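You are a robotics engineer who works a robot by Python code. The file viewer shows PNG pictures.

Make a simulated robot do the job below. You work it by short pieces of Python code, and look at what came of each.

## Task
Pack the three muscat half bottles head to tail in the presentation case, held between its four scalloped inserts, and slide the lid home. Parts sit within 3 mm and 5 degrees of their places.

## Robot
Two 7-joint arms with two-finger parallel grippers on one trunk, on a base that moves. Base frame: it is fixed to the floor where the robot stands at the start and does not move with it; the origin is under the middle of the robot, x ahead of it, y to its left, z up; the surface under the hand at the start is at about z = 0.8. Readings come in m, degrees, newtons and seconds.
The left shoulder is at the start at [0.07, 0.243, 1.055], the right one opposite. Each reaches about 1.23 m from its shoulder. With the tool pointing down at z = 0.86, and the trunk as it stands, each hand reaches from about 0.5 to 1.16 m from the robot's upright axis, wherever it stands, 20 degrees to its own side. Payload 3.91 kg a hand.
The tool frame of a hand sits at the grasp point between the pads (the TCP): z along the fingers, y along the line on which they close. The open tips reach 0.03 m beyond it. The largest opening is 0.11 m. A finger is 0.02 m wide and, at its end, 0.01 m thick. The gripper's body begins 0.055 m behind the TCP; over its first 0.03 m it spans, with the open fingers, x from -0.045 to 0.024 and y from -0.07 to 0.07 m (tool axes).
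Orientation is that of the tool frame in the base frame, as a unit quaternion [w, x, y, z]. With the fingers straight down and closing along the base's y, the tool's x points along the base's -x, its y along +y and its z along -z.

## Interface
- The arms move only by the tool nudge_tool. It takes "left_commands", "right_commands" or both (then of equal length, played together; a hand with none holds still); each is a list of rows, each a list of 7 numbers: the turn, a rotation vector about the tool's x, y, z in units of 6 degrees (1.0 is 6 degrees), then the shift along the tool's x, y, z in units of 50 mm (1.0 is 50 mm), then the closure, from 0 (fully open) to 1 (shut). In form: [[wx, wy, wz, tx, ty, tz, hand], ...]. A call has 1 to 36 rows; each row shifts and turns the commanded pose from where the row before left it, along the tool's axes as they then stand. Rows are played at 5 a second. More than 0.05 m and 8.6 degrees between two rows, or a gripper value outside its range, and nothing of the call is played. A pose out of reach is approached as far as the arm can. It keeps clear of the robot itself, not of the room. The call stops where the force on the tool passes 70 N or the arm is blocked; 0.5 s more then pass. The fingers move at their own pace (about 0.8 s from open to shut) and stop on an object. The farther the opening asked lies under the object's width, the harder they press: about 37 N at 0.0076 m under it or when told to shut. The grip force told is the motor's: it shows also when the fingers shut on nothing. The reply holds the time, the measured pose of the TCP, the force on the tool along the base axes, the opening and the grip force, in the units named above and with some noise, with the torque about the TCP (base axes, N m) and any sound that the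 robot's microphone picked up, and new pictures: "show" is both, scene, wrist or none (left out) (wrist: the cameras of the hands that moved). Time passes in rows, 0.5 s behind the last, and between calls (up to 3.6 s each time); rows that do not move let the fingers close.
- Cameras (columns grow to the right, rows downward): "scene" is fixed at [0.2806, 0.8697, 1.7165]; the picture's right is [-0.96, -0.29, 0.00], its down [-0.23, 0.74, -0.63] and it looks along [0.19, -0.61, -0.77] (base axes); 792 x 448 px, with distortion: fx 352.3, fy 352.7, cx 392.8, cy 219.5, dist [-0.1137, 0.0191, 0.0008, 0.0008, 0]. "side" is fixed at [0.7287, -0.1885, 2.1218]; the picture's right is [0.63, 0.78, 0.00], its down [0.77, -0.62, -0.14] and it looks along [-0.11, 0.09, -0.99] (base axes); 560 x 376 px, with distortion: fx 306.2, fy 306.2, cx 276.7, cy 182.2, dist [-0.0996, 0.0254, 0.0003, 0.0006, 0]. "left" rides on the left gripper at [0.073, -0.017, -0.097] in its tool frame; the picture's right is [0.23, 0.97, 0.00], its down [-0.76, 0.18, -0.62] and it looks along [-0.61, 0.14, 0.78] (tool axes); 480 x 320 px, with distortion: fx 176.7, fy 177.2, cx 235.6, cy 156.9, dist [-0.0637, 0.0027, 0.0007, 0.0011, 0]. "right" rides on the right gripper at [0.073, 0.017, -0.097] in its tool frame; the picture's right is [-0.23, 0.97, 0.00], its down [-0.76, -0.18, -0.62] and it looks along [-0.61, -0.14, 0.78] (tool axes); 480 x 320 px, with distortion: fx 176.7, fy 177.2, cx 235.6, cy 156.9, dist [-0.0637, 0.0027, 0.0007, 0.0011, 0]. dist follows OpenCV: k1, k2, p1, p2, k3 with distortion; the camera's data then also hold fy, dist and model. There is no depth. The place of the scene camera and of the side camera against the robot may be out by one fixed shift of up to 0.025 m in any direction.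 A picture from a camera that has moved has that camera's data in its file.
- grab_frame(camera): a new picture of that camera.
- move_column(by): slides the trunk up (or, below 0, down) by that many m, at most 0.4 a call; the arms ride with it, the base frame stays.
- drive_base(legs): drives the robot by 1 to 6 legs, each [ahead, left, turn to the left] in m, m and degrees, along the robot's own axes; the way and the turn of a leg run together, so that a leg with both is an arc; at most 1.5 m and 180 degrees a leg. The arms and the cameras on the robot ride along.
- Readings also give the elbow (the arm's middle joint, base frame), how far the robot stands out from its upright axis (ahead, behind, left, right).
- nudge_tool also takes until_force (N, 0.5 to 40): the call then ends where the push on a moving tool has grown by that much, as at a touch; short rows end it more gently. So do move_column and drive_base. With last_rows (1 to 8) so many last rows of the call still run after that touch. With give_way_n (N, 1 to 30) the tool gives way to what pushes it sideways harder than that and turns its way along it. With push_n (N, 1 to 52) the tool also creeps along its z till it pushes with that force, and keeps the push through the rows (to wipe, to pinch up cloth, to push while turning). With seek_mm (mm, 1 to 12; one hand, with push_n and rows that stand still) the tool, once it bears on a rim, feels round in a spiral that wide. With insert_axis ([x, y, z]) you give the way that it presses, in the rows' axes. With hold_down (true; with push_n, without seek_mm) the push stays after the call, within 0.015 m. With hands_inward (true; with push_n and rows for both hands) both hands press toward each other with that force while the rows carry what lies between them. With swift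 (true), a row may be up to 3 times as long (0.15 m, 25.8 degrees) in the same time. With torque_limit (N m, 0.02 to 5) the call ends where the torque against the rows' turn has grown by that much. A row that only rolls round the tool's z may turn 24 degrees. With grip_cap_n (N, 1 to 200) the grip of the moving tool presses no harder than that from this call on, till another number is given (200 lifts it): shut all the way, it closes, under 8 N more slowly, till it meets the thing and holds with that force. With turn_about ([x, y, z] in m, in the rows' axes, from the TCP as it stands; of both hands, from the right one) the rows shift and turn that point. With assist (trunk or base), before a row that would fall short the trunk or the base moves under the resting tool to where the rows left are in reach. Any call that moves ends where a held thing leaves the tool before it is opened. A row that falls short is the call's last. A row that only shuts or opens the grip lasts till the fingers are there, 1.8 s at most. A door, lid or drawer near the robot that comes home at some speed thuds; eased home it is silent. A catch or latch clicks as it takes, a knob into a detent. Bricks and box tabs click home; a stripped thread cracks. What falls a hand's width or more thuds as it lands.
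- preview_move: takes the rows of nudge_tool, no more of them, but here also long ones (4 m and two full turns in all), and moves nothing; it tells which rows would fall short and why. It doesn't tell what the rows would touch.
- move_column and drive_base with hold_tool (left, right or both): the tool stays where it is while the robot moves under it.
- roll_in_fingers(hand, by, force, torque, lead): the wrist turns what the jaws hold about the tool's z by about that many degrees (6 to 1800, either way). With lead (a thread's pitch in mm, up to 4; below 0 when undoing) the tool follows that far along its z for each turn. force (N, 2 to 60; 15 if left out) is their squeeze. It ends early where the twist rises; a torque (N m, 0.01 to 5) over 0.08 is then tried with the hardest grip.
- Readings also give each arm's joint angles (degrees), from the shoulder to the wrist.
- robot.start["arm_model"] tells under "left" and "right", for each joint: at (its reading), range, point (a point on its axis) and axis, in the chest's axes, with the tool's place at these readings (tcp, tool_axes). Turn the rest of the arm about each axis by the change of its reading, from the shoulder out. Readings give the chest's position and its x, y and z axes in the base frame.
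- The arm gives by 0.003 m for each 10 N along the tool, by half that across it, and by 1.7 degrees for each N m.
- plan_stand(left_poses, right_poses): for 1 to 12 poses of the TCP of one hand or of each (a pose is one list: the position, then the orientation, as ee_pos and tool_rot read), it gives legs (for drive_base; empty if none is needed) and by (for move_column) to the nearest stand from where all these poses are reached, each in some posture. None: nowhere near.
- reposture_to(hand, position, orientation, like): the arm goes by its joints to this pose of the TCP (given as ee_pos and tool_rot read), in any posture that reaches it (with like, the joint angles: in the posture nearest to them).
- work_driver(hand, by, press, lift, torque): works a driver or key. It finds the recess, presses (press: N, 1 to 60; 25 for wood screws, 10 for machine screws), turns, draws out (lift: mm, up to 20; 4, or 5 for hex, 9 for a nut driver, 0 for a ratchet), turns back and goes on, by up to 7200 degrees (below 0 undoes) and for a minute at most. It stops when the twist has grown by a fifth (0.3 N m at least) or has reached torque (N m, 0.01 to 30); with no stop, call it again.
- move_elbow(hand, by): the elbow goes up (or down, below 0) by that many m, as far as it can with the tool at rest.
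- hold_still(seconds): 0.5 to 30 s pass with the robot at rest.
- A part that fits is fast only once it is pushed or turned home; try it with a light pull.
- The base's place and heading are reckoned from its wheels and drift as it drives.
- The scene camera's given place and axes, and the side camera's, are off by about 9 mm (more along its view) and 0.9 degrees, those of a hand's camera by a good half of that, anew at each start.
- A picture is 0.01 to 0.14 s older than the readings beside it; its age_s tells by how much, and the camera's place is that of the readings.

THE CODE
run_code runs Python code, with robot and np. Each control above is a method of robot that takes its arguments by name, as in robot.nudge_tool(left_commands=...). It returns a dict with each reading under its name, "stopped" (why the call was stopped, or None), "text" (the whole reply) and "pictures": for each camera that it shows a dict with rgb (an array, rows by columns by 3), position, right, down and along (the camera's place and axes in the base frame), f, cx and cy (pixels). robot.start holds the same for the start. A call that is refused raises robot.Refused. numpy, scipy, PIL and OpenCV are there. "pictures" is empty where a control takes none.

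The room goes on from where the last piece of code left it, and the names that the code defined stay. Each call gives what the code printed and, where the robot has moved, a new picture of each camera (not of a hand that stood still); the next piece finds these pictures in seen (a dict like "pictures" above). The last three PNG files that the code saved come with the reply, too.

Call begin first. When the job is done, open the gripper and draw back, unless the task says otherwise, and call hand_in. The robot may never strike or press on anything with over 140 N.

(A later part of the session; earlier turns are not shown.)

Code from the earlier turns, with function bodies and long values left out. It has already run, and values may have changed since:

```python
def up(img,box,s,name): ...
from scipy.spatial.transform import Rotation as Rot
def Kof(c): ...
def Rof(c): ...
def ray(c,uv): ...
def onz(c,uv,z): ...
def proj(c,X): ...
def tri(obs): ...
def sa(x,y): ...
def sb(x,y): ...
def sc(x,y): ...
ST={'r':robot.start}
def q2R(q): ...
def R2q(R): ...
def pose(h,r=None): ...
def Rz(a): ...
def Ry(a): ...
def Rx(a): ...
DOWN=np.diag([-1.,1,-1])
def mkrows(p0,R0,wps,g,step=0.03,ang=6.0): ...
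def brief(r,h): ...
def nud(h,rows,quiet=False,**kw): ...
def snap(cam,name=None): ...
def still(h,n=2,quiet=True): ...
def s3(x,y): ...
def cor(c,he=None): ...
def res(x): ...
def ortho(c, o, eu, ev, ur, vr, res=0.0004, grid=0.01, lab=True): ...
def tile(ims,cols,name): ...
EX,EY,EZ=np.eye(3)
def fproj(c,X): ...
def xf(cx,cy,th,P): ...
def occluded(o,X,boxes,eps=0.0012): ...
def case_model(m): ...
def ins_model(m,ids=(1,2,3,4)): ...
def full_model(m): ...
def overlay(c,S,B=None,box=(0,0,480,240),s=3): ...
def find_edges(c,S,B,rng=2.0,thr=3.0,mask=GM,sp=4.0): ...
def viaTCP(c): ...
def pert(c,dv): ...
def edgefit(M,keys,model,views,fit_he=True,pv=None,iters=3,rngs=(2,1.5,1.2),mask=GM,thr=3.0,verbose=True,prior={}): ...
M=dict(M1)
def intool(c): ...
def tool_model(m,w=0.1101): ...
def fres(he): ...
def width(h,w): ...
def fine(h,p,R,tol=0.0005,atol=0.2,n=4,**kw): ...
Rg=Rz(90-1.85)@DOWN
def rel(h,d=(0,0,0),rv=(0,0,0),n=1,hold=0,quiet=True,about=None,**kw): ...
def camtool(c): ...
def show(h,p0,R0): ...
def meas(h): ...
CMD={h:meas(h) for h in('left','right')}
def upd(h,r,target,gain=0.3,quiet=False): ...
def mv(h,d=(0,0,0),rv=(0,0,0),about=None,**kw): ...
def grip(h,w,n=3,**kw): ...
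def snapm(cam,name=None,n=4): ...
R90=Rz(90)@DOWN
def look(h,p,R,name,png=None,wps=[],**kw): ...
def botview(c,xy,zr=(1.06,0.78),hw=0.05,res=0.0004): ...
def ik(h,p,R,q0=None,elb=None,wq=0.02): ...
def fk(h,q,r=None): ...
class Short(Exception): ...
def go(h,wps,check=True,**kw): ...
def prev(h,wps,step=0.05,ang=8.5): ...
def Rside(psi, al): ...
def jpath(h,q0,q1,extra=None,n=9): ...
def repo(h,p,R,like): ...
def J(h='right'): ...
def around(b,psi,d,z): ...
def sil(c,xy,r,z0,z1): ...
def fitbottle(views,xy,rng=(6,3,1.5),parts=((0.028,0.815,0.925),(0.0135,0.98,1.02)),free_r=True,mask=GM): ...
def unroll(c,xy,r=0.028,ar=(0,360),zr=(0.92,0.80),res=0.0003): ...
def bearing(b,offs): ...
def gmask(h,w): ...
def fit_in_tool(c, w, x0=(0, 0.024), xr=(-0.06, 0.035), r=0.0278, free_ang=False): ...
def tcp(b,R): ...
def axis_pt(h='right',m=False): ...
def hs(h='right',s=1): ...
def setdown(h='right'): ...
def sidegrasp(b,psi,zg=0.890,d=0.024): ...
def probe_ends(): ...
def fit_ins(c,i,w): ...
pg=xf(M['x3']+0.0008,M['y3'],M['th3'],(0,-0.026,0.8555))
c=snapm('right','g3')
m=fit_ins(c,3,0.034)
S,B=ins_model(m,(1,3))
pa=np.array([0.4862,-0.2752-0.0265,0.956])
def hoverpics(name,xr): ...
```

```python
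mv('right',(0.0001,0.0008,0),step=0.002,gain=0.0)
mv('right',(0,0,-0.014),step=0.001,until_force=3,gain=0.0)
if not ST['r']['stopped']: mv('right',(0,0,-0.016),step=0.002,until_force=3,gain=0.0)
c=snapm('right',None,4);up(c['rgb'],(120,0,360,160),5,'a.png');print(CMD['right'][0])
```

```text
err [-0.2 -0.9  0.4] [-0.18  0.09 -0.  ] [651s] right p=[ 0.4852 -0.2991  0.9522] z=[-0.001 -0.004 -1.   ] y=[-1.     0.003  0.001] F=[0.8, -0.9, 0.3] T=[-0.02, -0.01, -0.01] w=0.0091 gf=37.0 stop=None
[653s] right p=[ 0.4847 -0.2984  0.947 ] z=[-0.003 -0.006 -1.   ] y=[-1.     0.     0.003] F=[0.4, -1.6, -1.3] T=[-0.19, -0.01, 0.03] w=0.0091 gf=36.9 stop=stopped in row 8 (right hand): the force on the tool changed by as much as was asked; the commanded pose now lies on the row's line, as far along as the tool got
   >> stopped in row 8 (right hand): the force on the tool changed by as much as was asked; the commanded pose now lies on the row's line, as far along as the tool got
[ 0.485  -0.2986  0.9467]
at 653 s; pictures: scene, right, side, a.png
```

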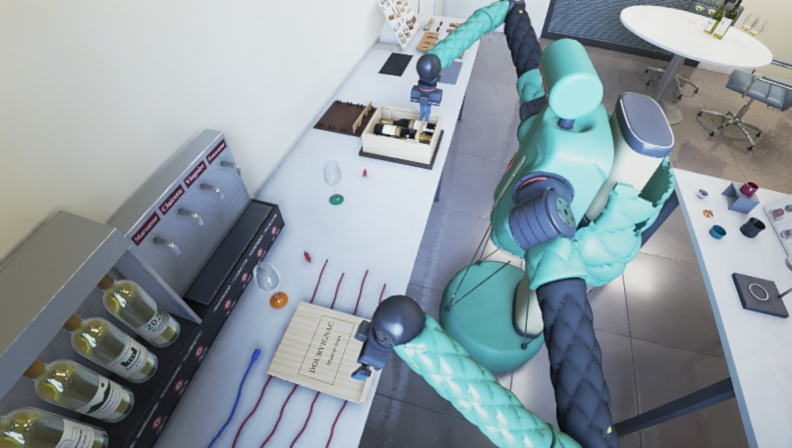

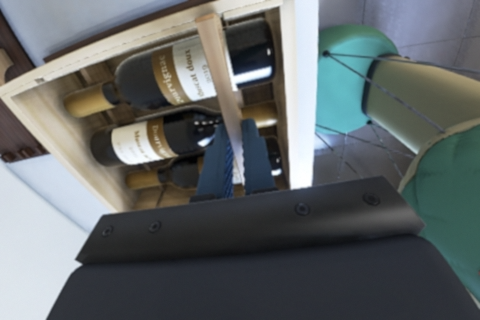

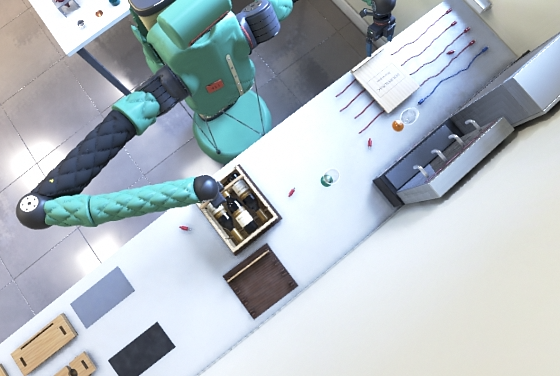

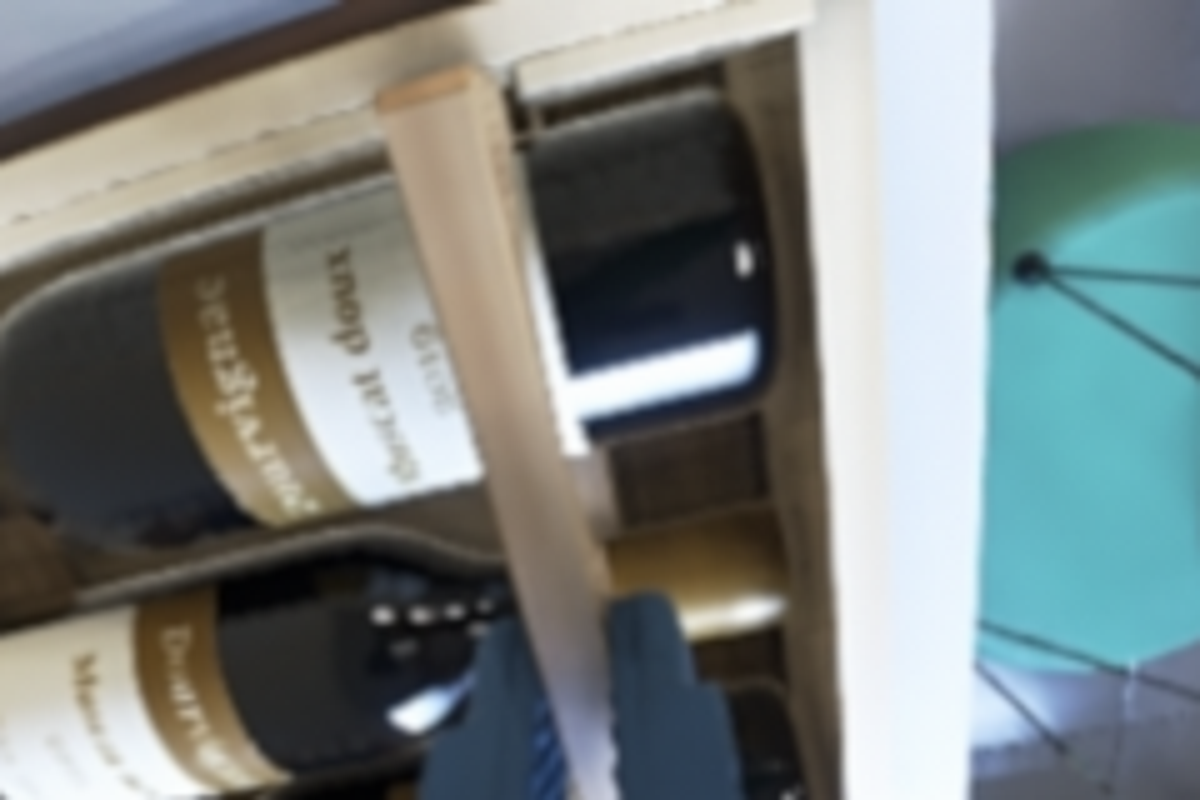

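```python
hs()
mv('right',(0,0,0.002),step=0.001,gain=0.0)
c=snapm('right',None,6)
ortho(c,(0,0,0.8975),EX,EY,(0.46,0.52),(-0.36,-0.39),0.00006).save('c.png');print(CMD['right'][0],cor(c)['position'])
mv('right',(0,0.0009,0),step=0.001,gain=0.0)
mv('right',(0,0,-0.010),step=0.001,until_force=3,gain=0.0)
if not ST['r']['stopped']: mv('right',(0,0,-0.016),step=0.002,until_force=3,gain=0.0)
hs()
c=snapm('right',None,4);up(c['rgb'],(120,0,360,160),5,'a.png');print(CMD['right'][0])
```

```text
[654s] right p=[ 0.4847 -0.2984  0.947 ] z=[-0.003 -0.006 -1.   ] y=[-1.     0.     0.003] F=[-0.5, -1.7, -1.2] T=[-0.16, 0.02, -0.04] w=0.0091 gf=37.0 stop=None
err [ 0.7 -0.3  0.1] [-0.13  0.03 -0.01] [655s] right p=[ 0.485  -0.2985  0.9488] z=[-0.001 -0.007 -1.   ] y=[-1.     0.     0.001] F=[-0.2, -2.5, -1.2] T=[-0.17, 0.04, 0.02] w=0.0091 gf=37.2 stop=None
[ 0.485  -0.2986  0.9487] [ 0.4704 -0.3693  1.0436]
err [ 0.5 -1.1  0. ] [-0.16  0.06 -0.12] [656s] right p=[ 0.4848 -0.2985  0.9488] z=[-0.003 -0.008 -1.   ] y=[-1.     0.003  0.003] F=[-0.3, -4.4, 0.9] T=[-0.17, -0.02, 0.02] w=0.0091 gf=37.1 stop=None
[657s] right p=[ 0.4846 -0.2978  0.949 ] z=[-0.001 -0.007 -1.   ] y=[-1.     0.     0.001] F=[0.7, -2.2, 0.1] T=[-0.14, -0.02, -0.03] w=0.0091 gf=36.5 stop=stopped in row 4 (right hand): the force on the tool changed by as much as was asked; the commanded pose now lies on the row's line, as far along as the tool got
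   >> stopped in row 4 (right hand): the force on the tool changed by as much as was asked; the commanded pose now lies on the row's line, as far along as the tool got
[658s] right p=[ 0.4844 -0.2977  0.9491] z=[-0.001 -0.007 -1.   ] y=[-1.     0.003  0.001] F=[0.5, -5.6, 0.1] T=[-0.15, 0.03, 0.0] w=0.0091 gf=37.4 stop=None
[ 0.4851 -0.2979  0.9481]
at 658 s; pictures: scene, side, c.png, a.png
```

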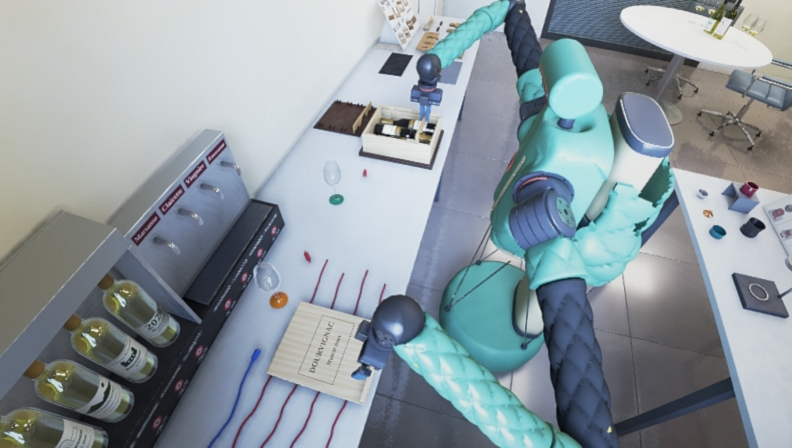

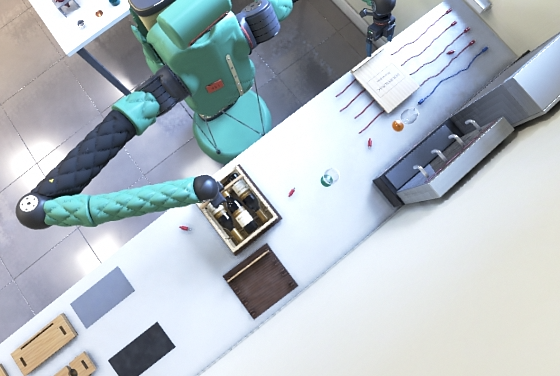

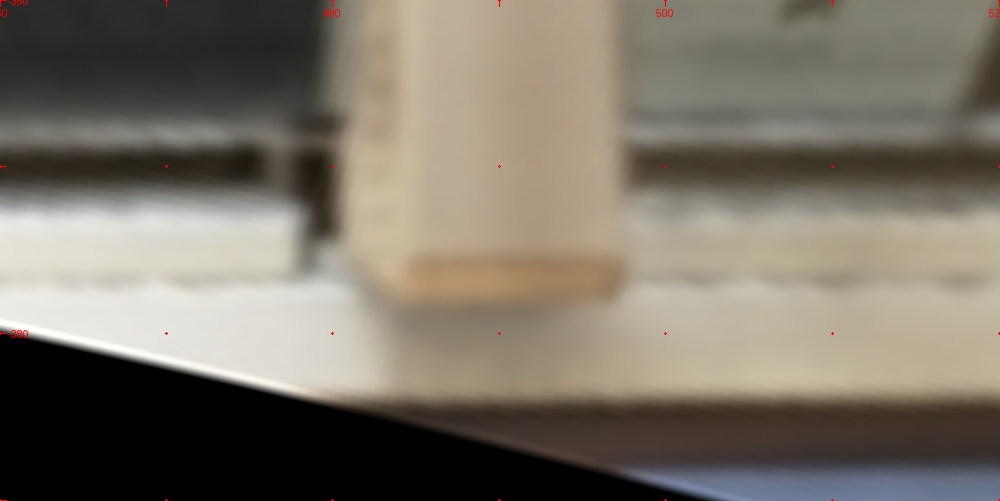

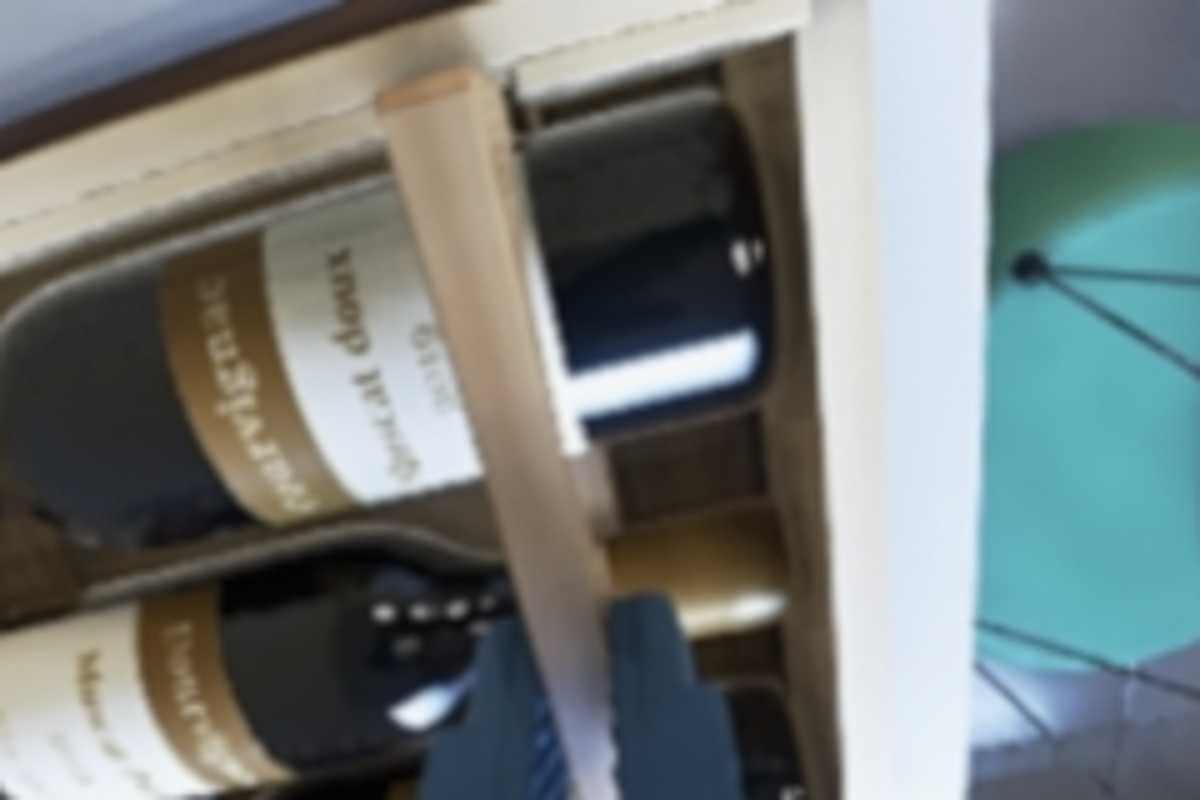

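```python
for i in range(5):
    mv('right',(0,-0.0005,0),step=0.001,gain=0.0,quiet=True);F,T=hs(s=1)
    if F[1]>-0.8 and abs(T[0])<0.06:break
mv('right',(0,-0.0003,0),step=0.001,gain=0.0)
c=snapm('right',None,6)
ortho(c,(0,0,0.8975),EX,EY,(0.46,0.52),(-0.36,-0.39),0.00006).save('c.png');print(CMD['right'][0],cor(c)['position'])
```

```text
[659s] right p=[ 0.4845 -0.2978  0.949 ] z=[-0.003 -0.008 -1.   ] y=[-1.     0.     0.003] F=[0.3, -2.7, 0.6] T=[-0.16, -0.01, -0.03] w=0.0091 gf=37.2 stop=None
[661s] right p=[ 0.4845 -0.2978  0.949 ] z=[-0.003 -0.008 -1.   ] y=[-1.     0.     0.003] F=[0.3, -2.3, -1.0] T=[-0.12, 0.04, 0.01] w=0.0091 gf=37.1 stop=None
[662s] right p=[ 0.4849 -0.2982  0.949 ] z=[-0.    -0.003 -1.   ] y=[-1.     0.003 -0.   ] F=[0.0, -0.7, 0.1] T=[0.0, 0.03, 0.0] w=0.0091 gf=37.5 stop=None
err [0.5 1.  0.4] [ 0.19 -0.02 -0.03] [663s] right p=[ 0.4848 -0.2982  0.949 ] z=[-0.    -0.003 -1.   ] y=[-1.     0.003 -0.   ] F=[-0.5, -0.7, 0.7] T=[-0.01, 0.02, -0.03] w=0.0091 gf=36.8 stop=None
[ 0.4851 -0.2997  0.9481] [ 0.4703 -0.3704  1.043 ]
at 663 s; pictures: scene, side, c.png
```

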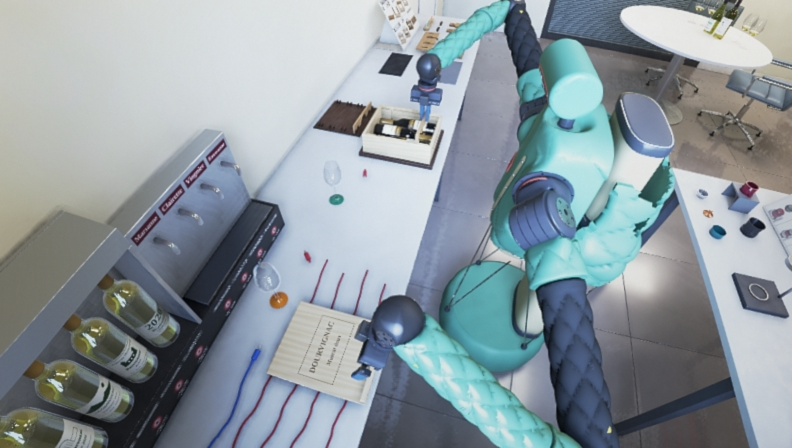

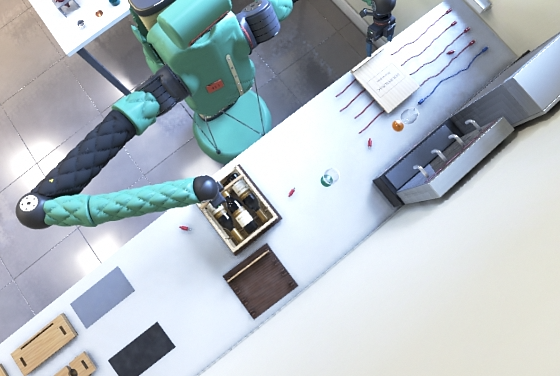

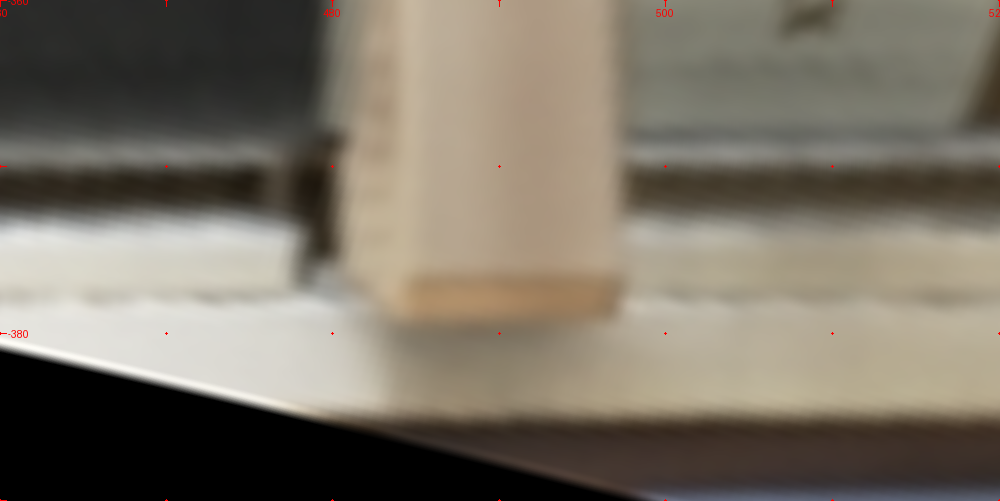

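```python
mv('right',(0.0002,-0.0004,0),step=0.001,gain=0.0)
mv('right',(0,0,-0.016),step=0.001,until_force=3.5,gain=0.0)
hs()
c=snapm('right',None,4);up(c['rgb'],(120,0,360,160),5,'a.png');print(CMD['right'][0])
```

```text
err [0.3 1.4 0.4] [ 0.19 -0.02 -0.03] [663s] right p=[ 0.4848 -0.2982  0.949 ] z=[-0.    -0.003 -1.   ] y=[-1.     0.003 -0.   ] F=[1.0, 0.3, 0.3] T=[-0.01, 0.02, 0.0] w=0.0091 gf=37.0 stop=None
err [0.1 0.9 0.4] [ 0.26  0.06 -0.05] [667s] right p=[ 0.4852 -0.2987  0.9324] z=[-0.001 -0.001 -1.   ] y=[-1.     0.003  0.001] F=[-0.6, 0.8, -0.7] T=[0.02, 0.04, 0.03] w=0.0091 gf=37.3 stop=None
[668s] right p=[ 0.4852 -0.2987  0.9323] z=[-0.001 -0.001 -1.   ] y=[-1.     0.003  0.001] F=[-1.8, 0.8, -1.1] T=[0.03, 0.08, 0.02] w=0.0091 gf=37.4 stop=None
[ 0.4853 -0.3001  0.9321]
at 668 s; pictures: scene, right, side, a.png
```

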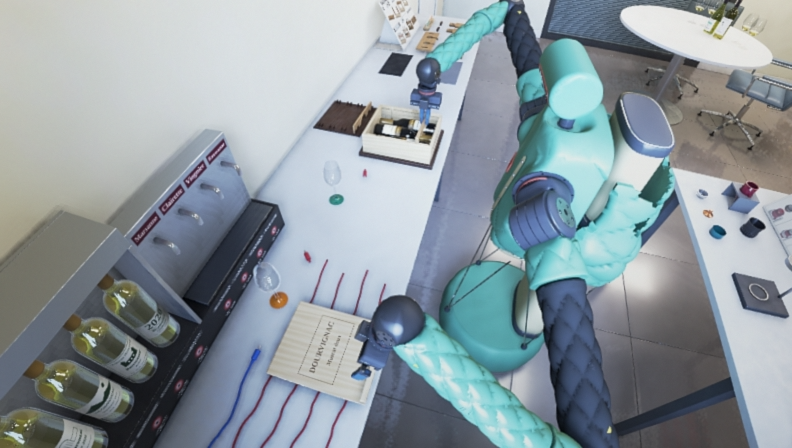

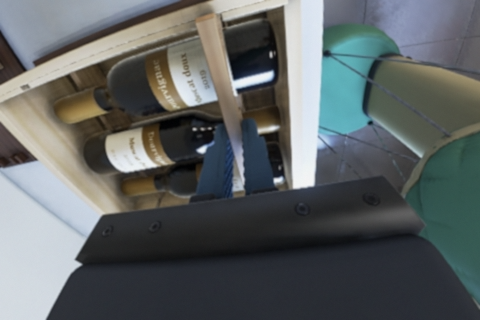

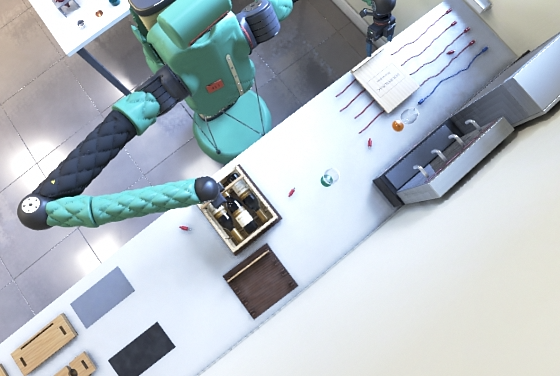

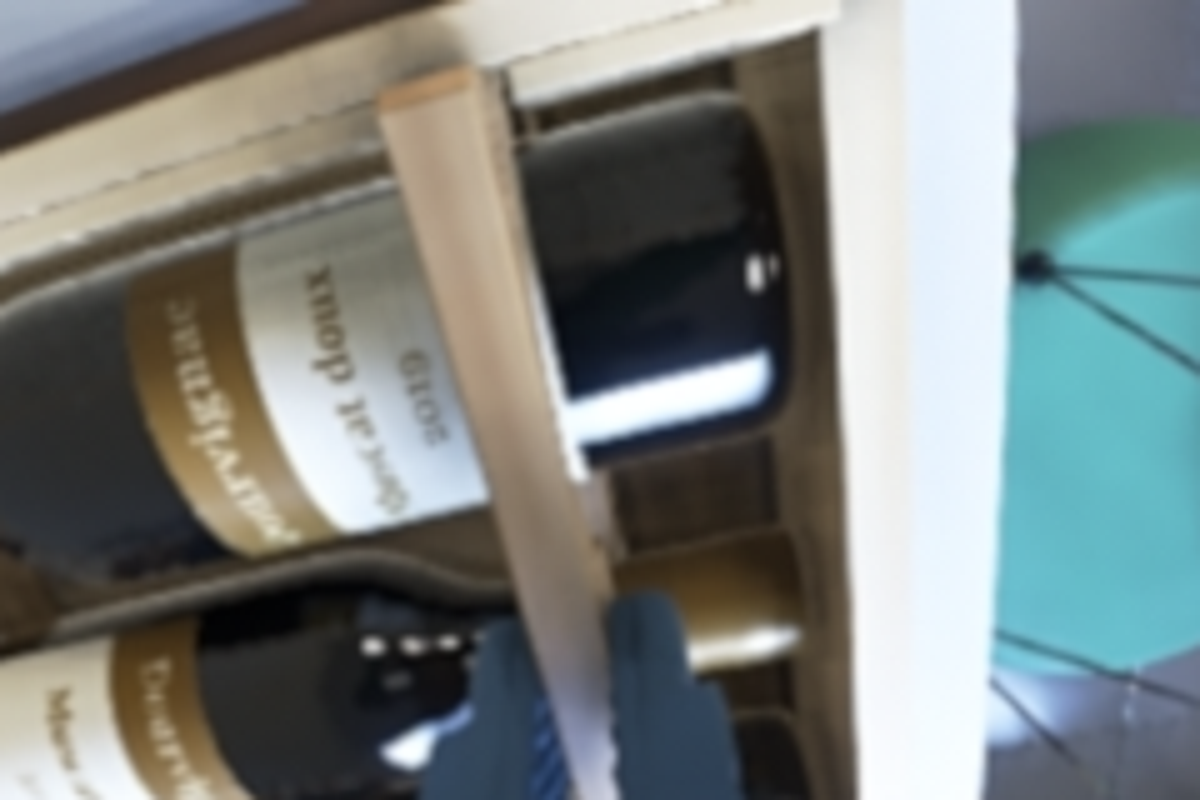

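```python
mv('right',(-0.0003,0,-0.024),step=0.002,until_force=5,gain=0.0)
hs()
if not ST['r']['stopped']: mv('right',(0,0,-0.018),step=0.001,until_force=5,gain=0.0,hold=0)
hs();print(CMD['right'][0])
c=snapm('right',None,4);up(c['rgb'],(0,0,480,240),3,'a.png')
```

```text
err [ 0.5 -0.6  0.8] [ 0.16  0.1  -0.09] [671s] right p=[ 0.4849 -0.301   0.9096] z=[-0.003 -0.003 -1.   ] y=[-1.     0.003  0.003] F=[-0.9, 1.0, 0.9] T=[-0.02, 0.01, 0.02] w=0.0091 gf=37.0 stop=None
[672s] right p=[ 0.4849 -0.3011  0.9095] z=[-0.003 -0.003 -1.   ] y=[-1.     0.003  0.003] F=[-2.2, 0.3, 0.9] T=[-0.03, 0.0, -0.04] w=0.0091 gf=37.6 stop=None
[675s] right p=[ 0.4843 -0.2997  0.898 ] z=[-0.001 -0.001 -1.   ] y=[-1.     0.003  0.001] F=[-1.2, 1.9, 0.3] T=[0.04, 0.01, 0.05] w=0.0091 gf=37.3 stop=stopped in row 13 (right hand): the force on the tool changed by as much as was asked; the commanded pose now lies on the row's line, as far along as the tool got
   >> stopped in row 13 (right hand): the force on the tool changed by as much as was asked; the commanded pose now lies on the row's line, as far along as the tool got
[676s] right p=[ 0.4843 -0.2997  0.898 ] z=[-0.001 -0.001 -1.   ] y=[-1.     0.003  0.001] F=[-0.3, 2.6, 0.9] T=[-0.02, 0.04, -0.04] w=0.0091 gf=37.3 stop=None
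[ 0.4855 -0.2997  0.8979]
at 676 s; pictures: scene, right, side, a.png
```

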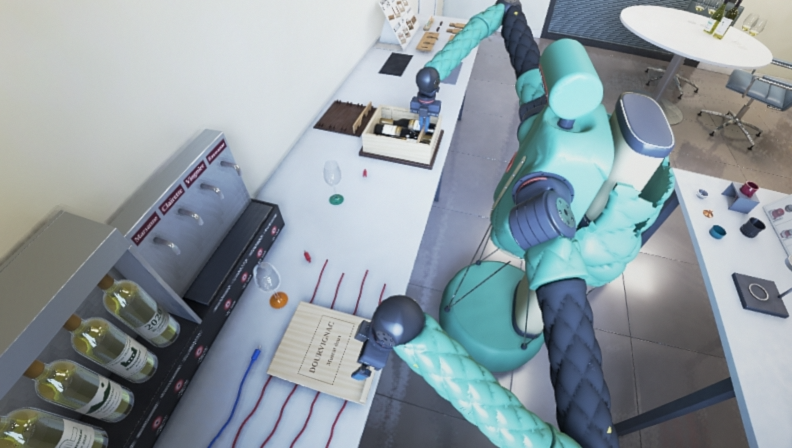

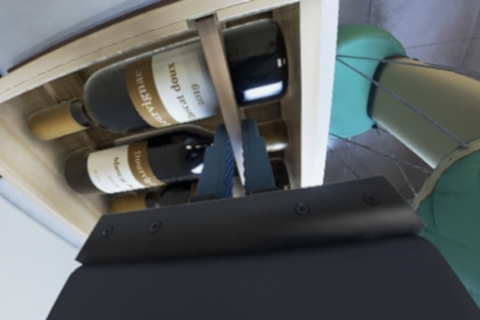

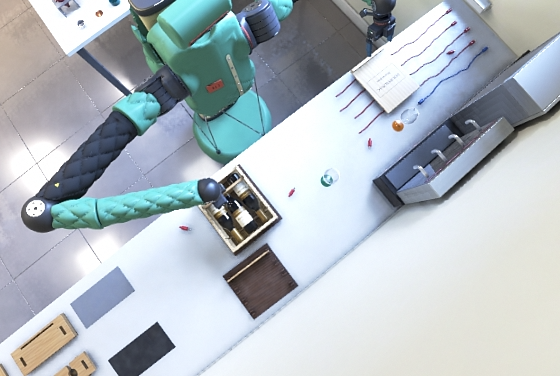

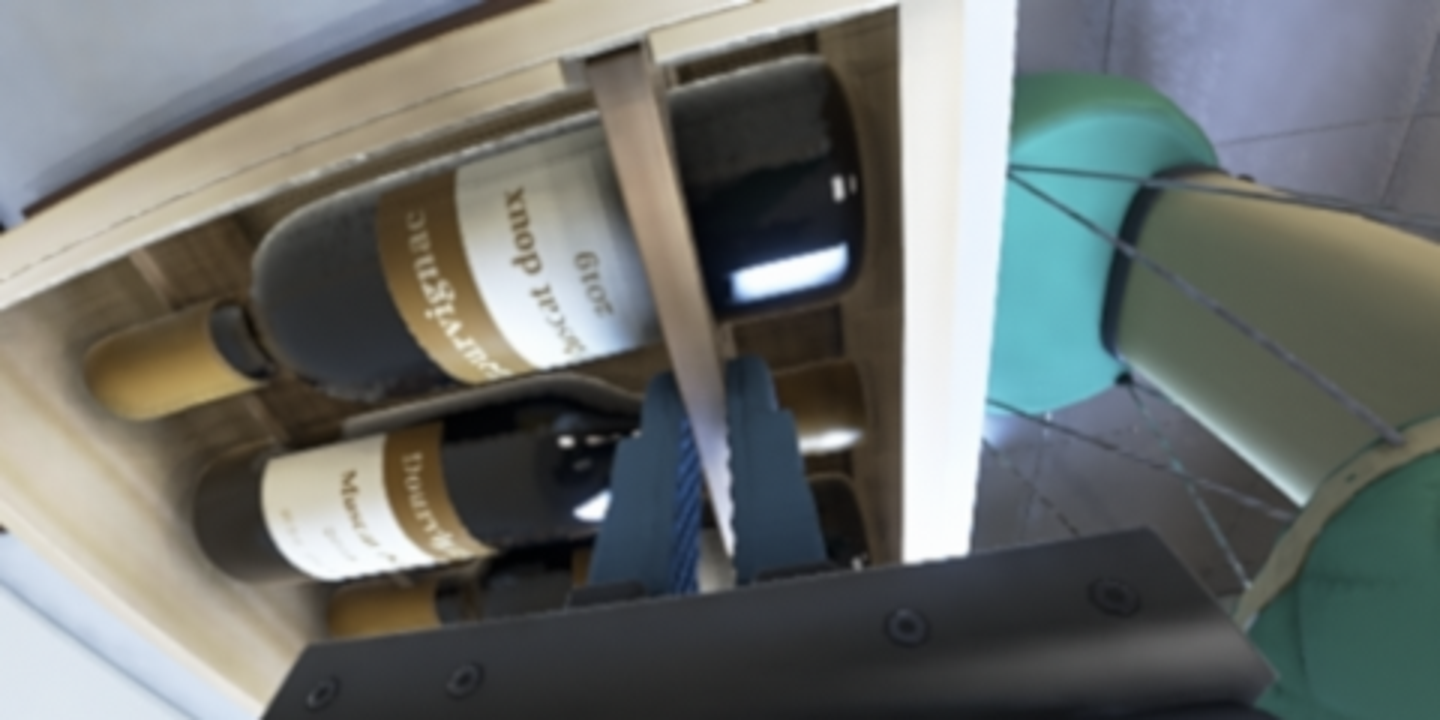

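```python
mv('right',(0,0.0005,0),step=0.001,gain=0.0,quiet=True);hs()
mv('right',(0,0,-0.005),step=0.0005,until_force=8,gain=0.0,hold=0);hs()
print(meas('right')[0])
```

```text
[678s] right p=[ 0.4842 -0.2995  0.8987] z=[-0.    -0.003 -1.   ] y=[-1.     0.003 -0.   ] F=[-0.4, 0.4, 0.4] T=[-0.03, 0.02, 0.0] w=0.0091 gf=37.0 stop=None
[680s] right p=[ 0.4842 -0.2997  0.8987] z=[-0.    -0.003 -1.   ] y=[-1.     0.003 -0.   ] F=[-0.9, 0.9, -0.7] T=[-0.09, 0.0, 0.0] w=0.0091 gf=36.6 stop=stopped in row 7 (right hand): the force on the tool changed by as much as was asked; the commanded pose now lies on the row's line, as far along as the tool got
   >> stopped in row 7 (right hand): the force on the tool changed by as much as was asked; the commanded pose now lies on the row's line, as far along as the tool got
[681s] right p=[ 0.4843 -0.2998  0.8987] z=[-0.    -0.003 -1.   ] y=[-1.     0.003 -0.   ] F=[-1.5, 0.2, 0.4] T=[0.02, 0.03, 0.01] w=0.0091 gf=36.9 stop=None
[ 0.4855 -0.2996  0.8983]
at 681 s; pictures: scene, side
```

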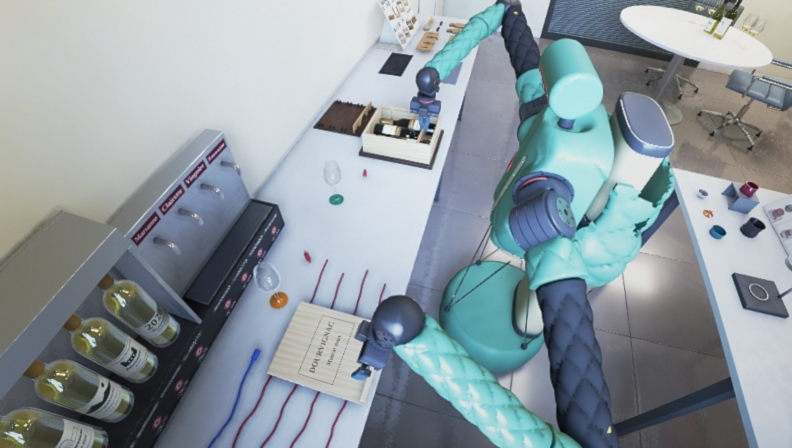

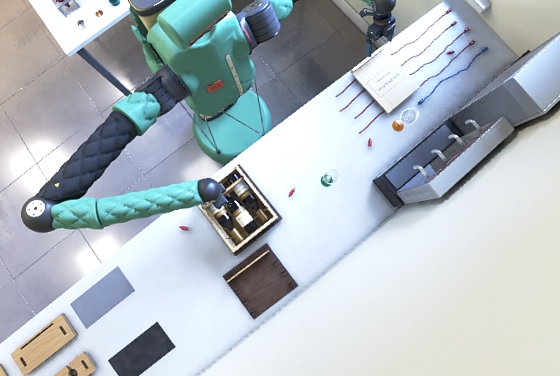

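```python
grip('right',0.020)
mv('right',(0,0,0.03),step=0.004,until_force=4,gain=0.3);assert not ST['r']['stopped']
mv('right',(0,0,0.06),step=0.02)
grip('right',0.030)
c=look('right',(0.56,-0.30,0.98),R90,'k9','b.png')
pg=xf(M['x1']+0.0008,M['y1'],M['th1'],(0,-0.040,0.8555))
go('right',[(pg+[0,0,0.12],Rg),(pg+[0,0,0.06],Rg)]);J()
go('right',[(pg+[0,0,0.04],Rg)],step=0.01)
go('right',[(pg+[0,0,0.025],Rg)],step=0.005)
c=snapm('right','g1');m=fit_ins(c,1,0.030);S,B=ins_model(m,(1,));overlay(c,S,B).save('a.png');print(M['x1'],M['y1'])
```

```text
err [-0.6  0.8  0.2] [0.01 0.08 0.04] [682s] right p=[ 0.4843 -0.2991  0.8988] z=[-0.003 -0.003 -1.   ] y=[-1.     0.003  0.003] F=[-0.8, -0.1, 0.2] T=[0.01, 0.03, 0.01] w=0.0202 gf=0.1 stop=None
err [-0.   0.3 -1. ] [0.02 0.08 0.03] [684s] right p=[ 0.4854 -0.2994  0.9277] z=[-0.003 -0.003 -1.   ] y=[-1.     0.003  0.003] F=[-0.1, 0.7, 0.1] T=[0.03, 0.02, 0.0] w=0.0202 gf=0.0 stop=None
err [ 0.7  1.1 -0.4] [ 0.01  0.09 -0.03] [685s] right p=[ 0.4859 -0.2988  0.9885] z=[-0.003 -0.003 -1.   ] y=[-1.     0.003  0.003] F=[-0.4, -0.1, 1.0] T=[-0.03, 0.03, 0.01] w=0.0202 gf=0.0 stop=None
err [ 0.   0.2 -0.3] [-0.1   0.1  -0.02] [686s] right p=[ 0.4854 -0.2993  0.9885] z=[-0.003 -0.006 -1.   ] y=[-1.     0.003  0.003] F=[0.6, 0.6, -0.1] T=[0.0, 0.03, -0.03] w=0.0303 gf=0.1 stop=None
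err [ 0.2 -0.5  0.5] [ 0.32  0.17 -0.11] [687s] right p=[ 0.5598 -0.3003  0.9805] z=[-0.003  0.006 -1.   ] y=[-1.     0.001  0.003] F=[0.7, 0.3, 0.1] T=[0.01, 0.0, -0.02] w=0.0303 gf=0.0 stop=None
err [-1.  -0.9 -0.7] [ 0.18 -0.16  0.42] [690s] right p=[ 0.7749 -0.423   0.9147] z=[ 0.003  0.003 -1.   ] y=[-1.     0.025 -0.003] F=[-0.2, 0.1, 0.5] T=[0.0, 0.0, -0.01] w=0.0303 gf=0.1 stop=None
[-52.1, 125.7, 43.5, 100.3, 109.0, -72.7, -54.1] [0.3504, -0.6676, 1.2439]
err [0.2 0.4 0.1] [ 0.18 -0.05 -0.11] [691s] right p=[ 0.7755 -0.4217  0.8956] z=[ 0.003  0.003 -1.   ] y=[-0.999  0.034 -0.003] F=[0.1, -0.6, 0.0] T=[0.01, 0.0, 0.02] w=0.0303 gf=0.0 stop=None
err [ 0.7 -0.3 -0.5] [ 0.18 -0.11 -0.12] [692s] right p=[ 0.7761 -0.4218  0.8805] z=[ 0.003  0.003 -1.   ] y=[-0.999  0.034 -0.003] F=[-0.3, -0.2, 0.5] T=[0.01, 0.01, 0.0] w=0.0303 gf=0.0 stop=None
rms {'c': (65, 0.43)} med 0.205
{'x1': 777.26, 'y1': -383.86, 'th1': -1.42}
0.7768659850040285 -0.3816939993893761
at 692 s; pictures: scene, right, side, b.png, a.png
```

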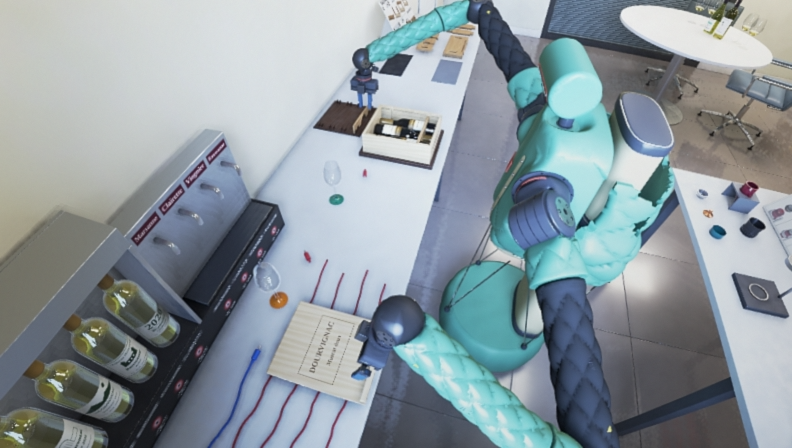

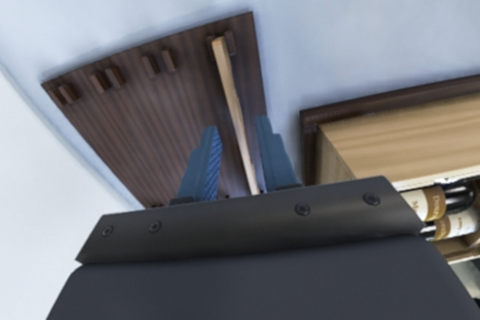

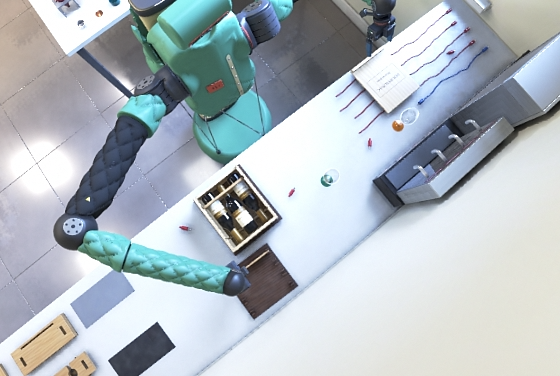

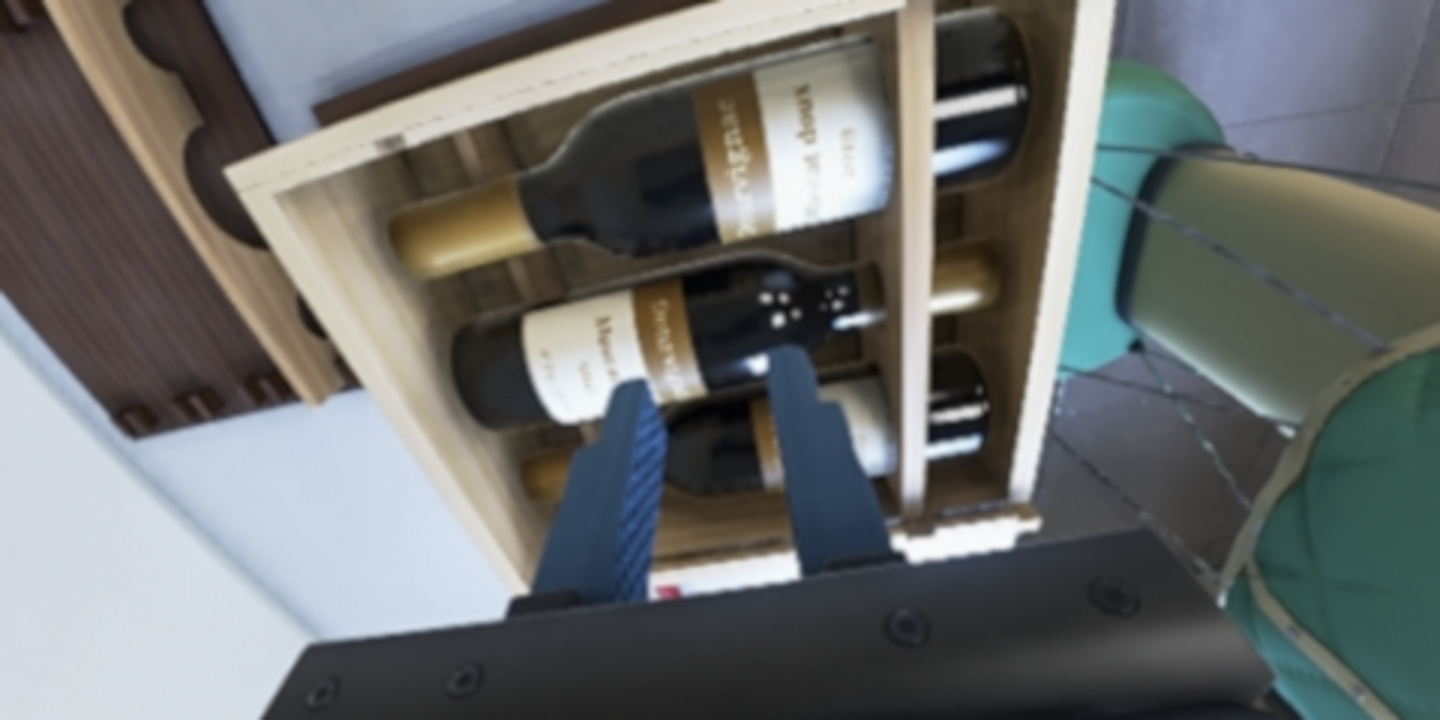

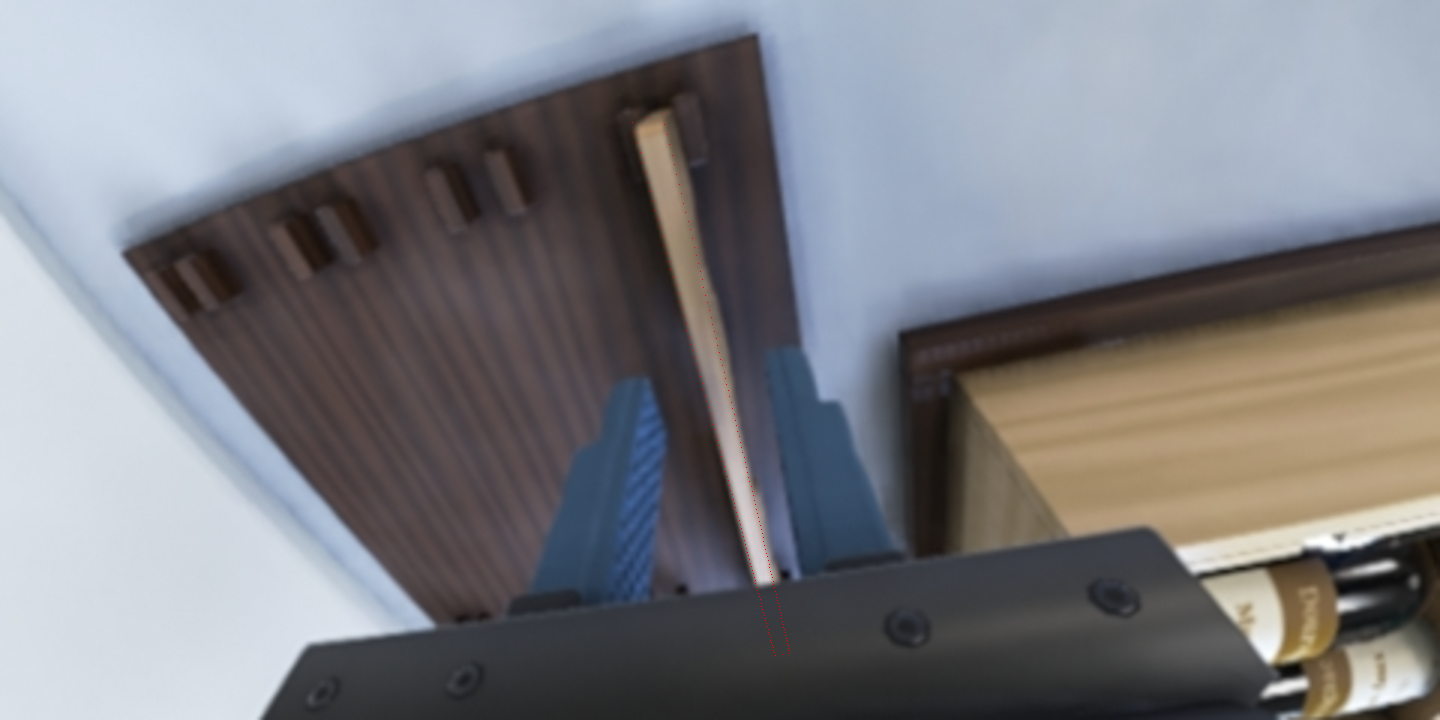

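```python
pg[1]-=0.001
go('right',[(pg,Rg)],step=0.004,until_force=4);assert not ST['r']['stopped']
grip('right',0.010); grip('right',0.0)
mv('right',(0,0,0.02),step=0.004,until_force=8);assert not ST['r']['stopped']
mv('right',(0,0,0.10),step=0.02)
pb=np.array([0.6410,-0.3138,0.958])
go('right',[((0.76,-0.40,0.995),R90),(pb+[0,0,0.04],R90)],step=0.025)
go('right',[(pb+[0,0,0.02],R90)],step=0.01);go('right',[(pb+[0,0,0.01],R90)],step=0.01);go('right',[(pb,R90)],step=0.005,until_force=4)
hoverpics('a1',(0.56,0.72))
```

```text
err [ 0.6  0.  -0.9] [ 0.23 -0.1  -0.14] [694s] right p=[ 0.7772 -0.4227  0.8545] z=[ 0.003  0.003 -1.   ] y=[-0.999  0.034 -0.003] F=[-1.1, 0.2, 0.0] T=[0.0, -0.01, 0.04] w=0.0303 gf=0.0 stop=None
err [-0.1  0.8 -1.1] [-0.38 -0.14 -0.18] [695s] right p=[ 0.776  -0.4215  0.8544] z=[ 0.004 -0.004 -1.   ] y=[-0.999  0.037 -0.004] F=[0.0, -0.1, 0.3] T=[0.02, 0.02, -0.02] w=0.0105 gf=0.0 stop=None
err [ 1.   0.6 -0.6] [-0.    0.1  -0.07] [696s] right p=[ 0.7772 -0.4216  0.8544] z=[-0.001  0.001 -1.   ] y=[-0.999  0.034  0.001] F=[-0.7, 0.3, 0.0] T=[0.05, 0.01, 0.0] w=0.0054 gf=36.7 stop=None
err [ 0.3  1.1 -1. ] [ 0.02  0.09 -0.11] [698s] right p=[ 0.7766 -0.4221  0.8742] z=[-0.001  0.001 -1.   ] y=[-0.999  0.034  0.001] F=[-0.2, -0.6, -0.1] T=[-0.04, 0.02, -0.01] w=0.0054 gf=36.6 stop=None
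err [-0.3  0.  -0.4] [ 0.07  0.08 -0.03] [699s] right p=[ 0.776  -0.4224  0.9752] z=[-0.001  0.001 -1.   ] y=[-0.999  0.034  0.001] F=[0.0, 0.2, 0.2] T=[-0.03, -0.01, -0.02] w=0.0054 gf=37.1 stop=None
err [-0.5 -0.2 -1.1] [-0.06  0.09  0.18] [701s] right p=[ 0.6407 -0.3146  0.9977] z=[-0.001 -0.001 -1.   ] y=[-1.    -0.003  0.001] F=[-0.2, -0.8, 0.0] T=[-0.01, -0.02, 0.04] w=0.0054 gf=36.8 stop=None
err [ 0.5 -0.2  0.2] [-0.06  0.09  0.1 ] [702s] right p=[ 0.6408 -0.3141  0.9777] z=[-0.001 -0.001 -1.   ] y=[-1.    -0.003  0.001] F=[-0.7, 0.2, 0.0] T=[0.0, 0.0, 0.0] w=0.0054 gf=37.0 stop=None
err [-0.9 -0.3 -1.4] [-0.11  0.11  0.16] [703s] right p=[ 0.6399 -0.3143  0.9671] z=[-0.001 -0.001 -1.   ] y=[-1.    -0.003  0.001] F=[-0.7, -0.2, -0.2] T=[0.0, 0.03, -0.01] w=0.0054 gf=37.3 stop=None
err [0.8 0.8 0.8] [-0.05  0.03  0.15] [704s] right p=[ 0.6415 -0.3128  0.9586] z=[-0.001 -0.001 -1.   ] y=[-1.    -0.003  0.001] F=[0.1, -0.4, 0.0] T=[0.01, 0.02, 0.01] w=0.0054 gf=37.1 stop=None
[ 0.6413 -0.3136  0.9582] [ 0.6266 -0.3848  1.0528]
at 704 s; pictures: scene, right, side, a.png, b.png, c.png
```

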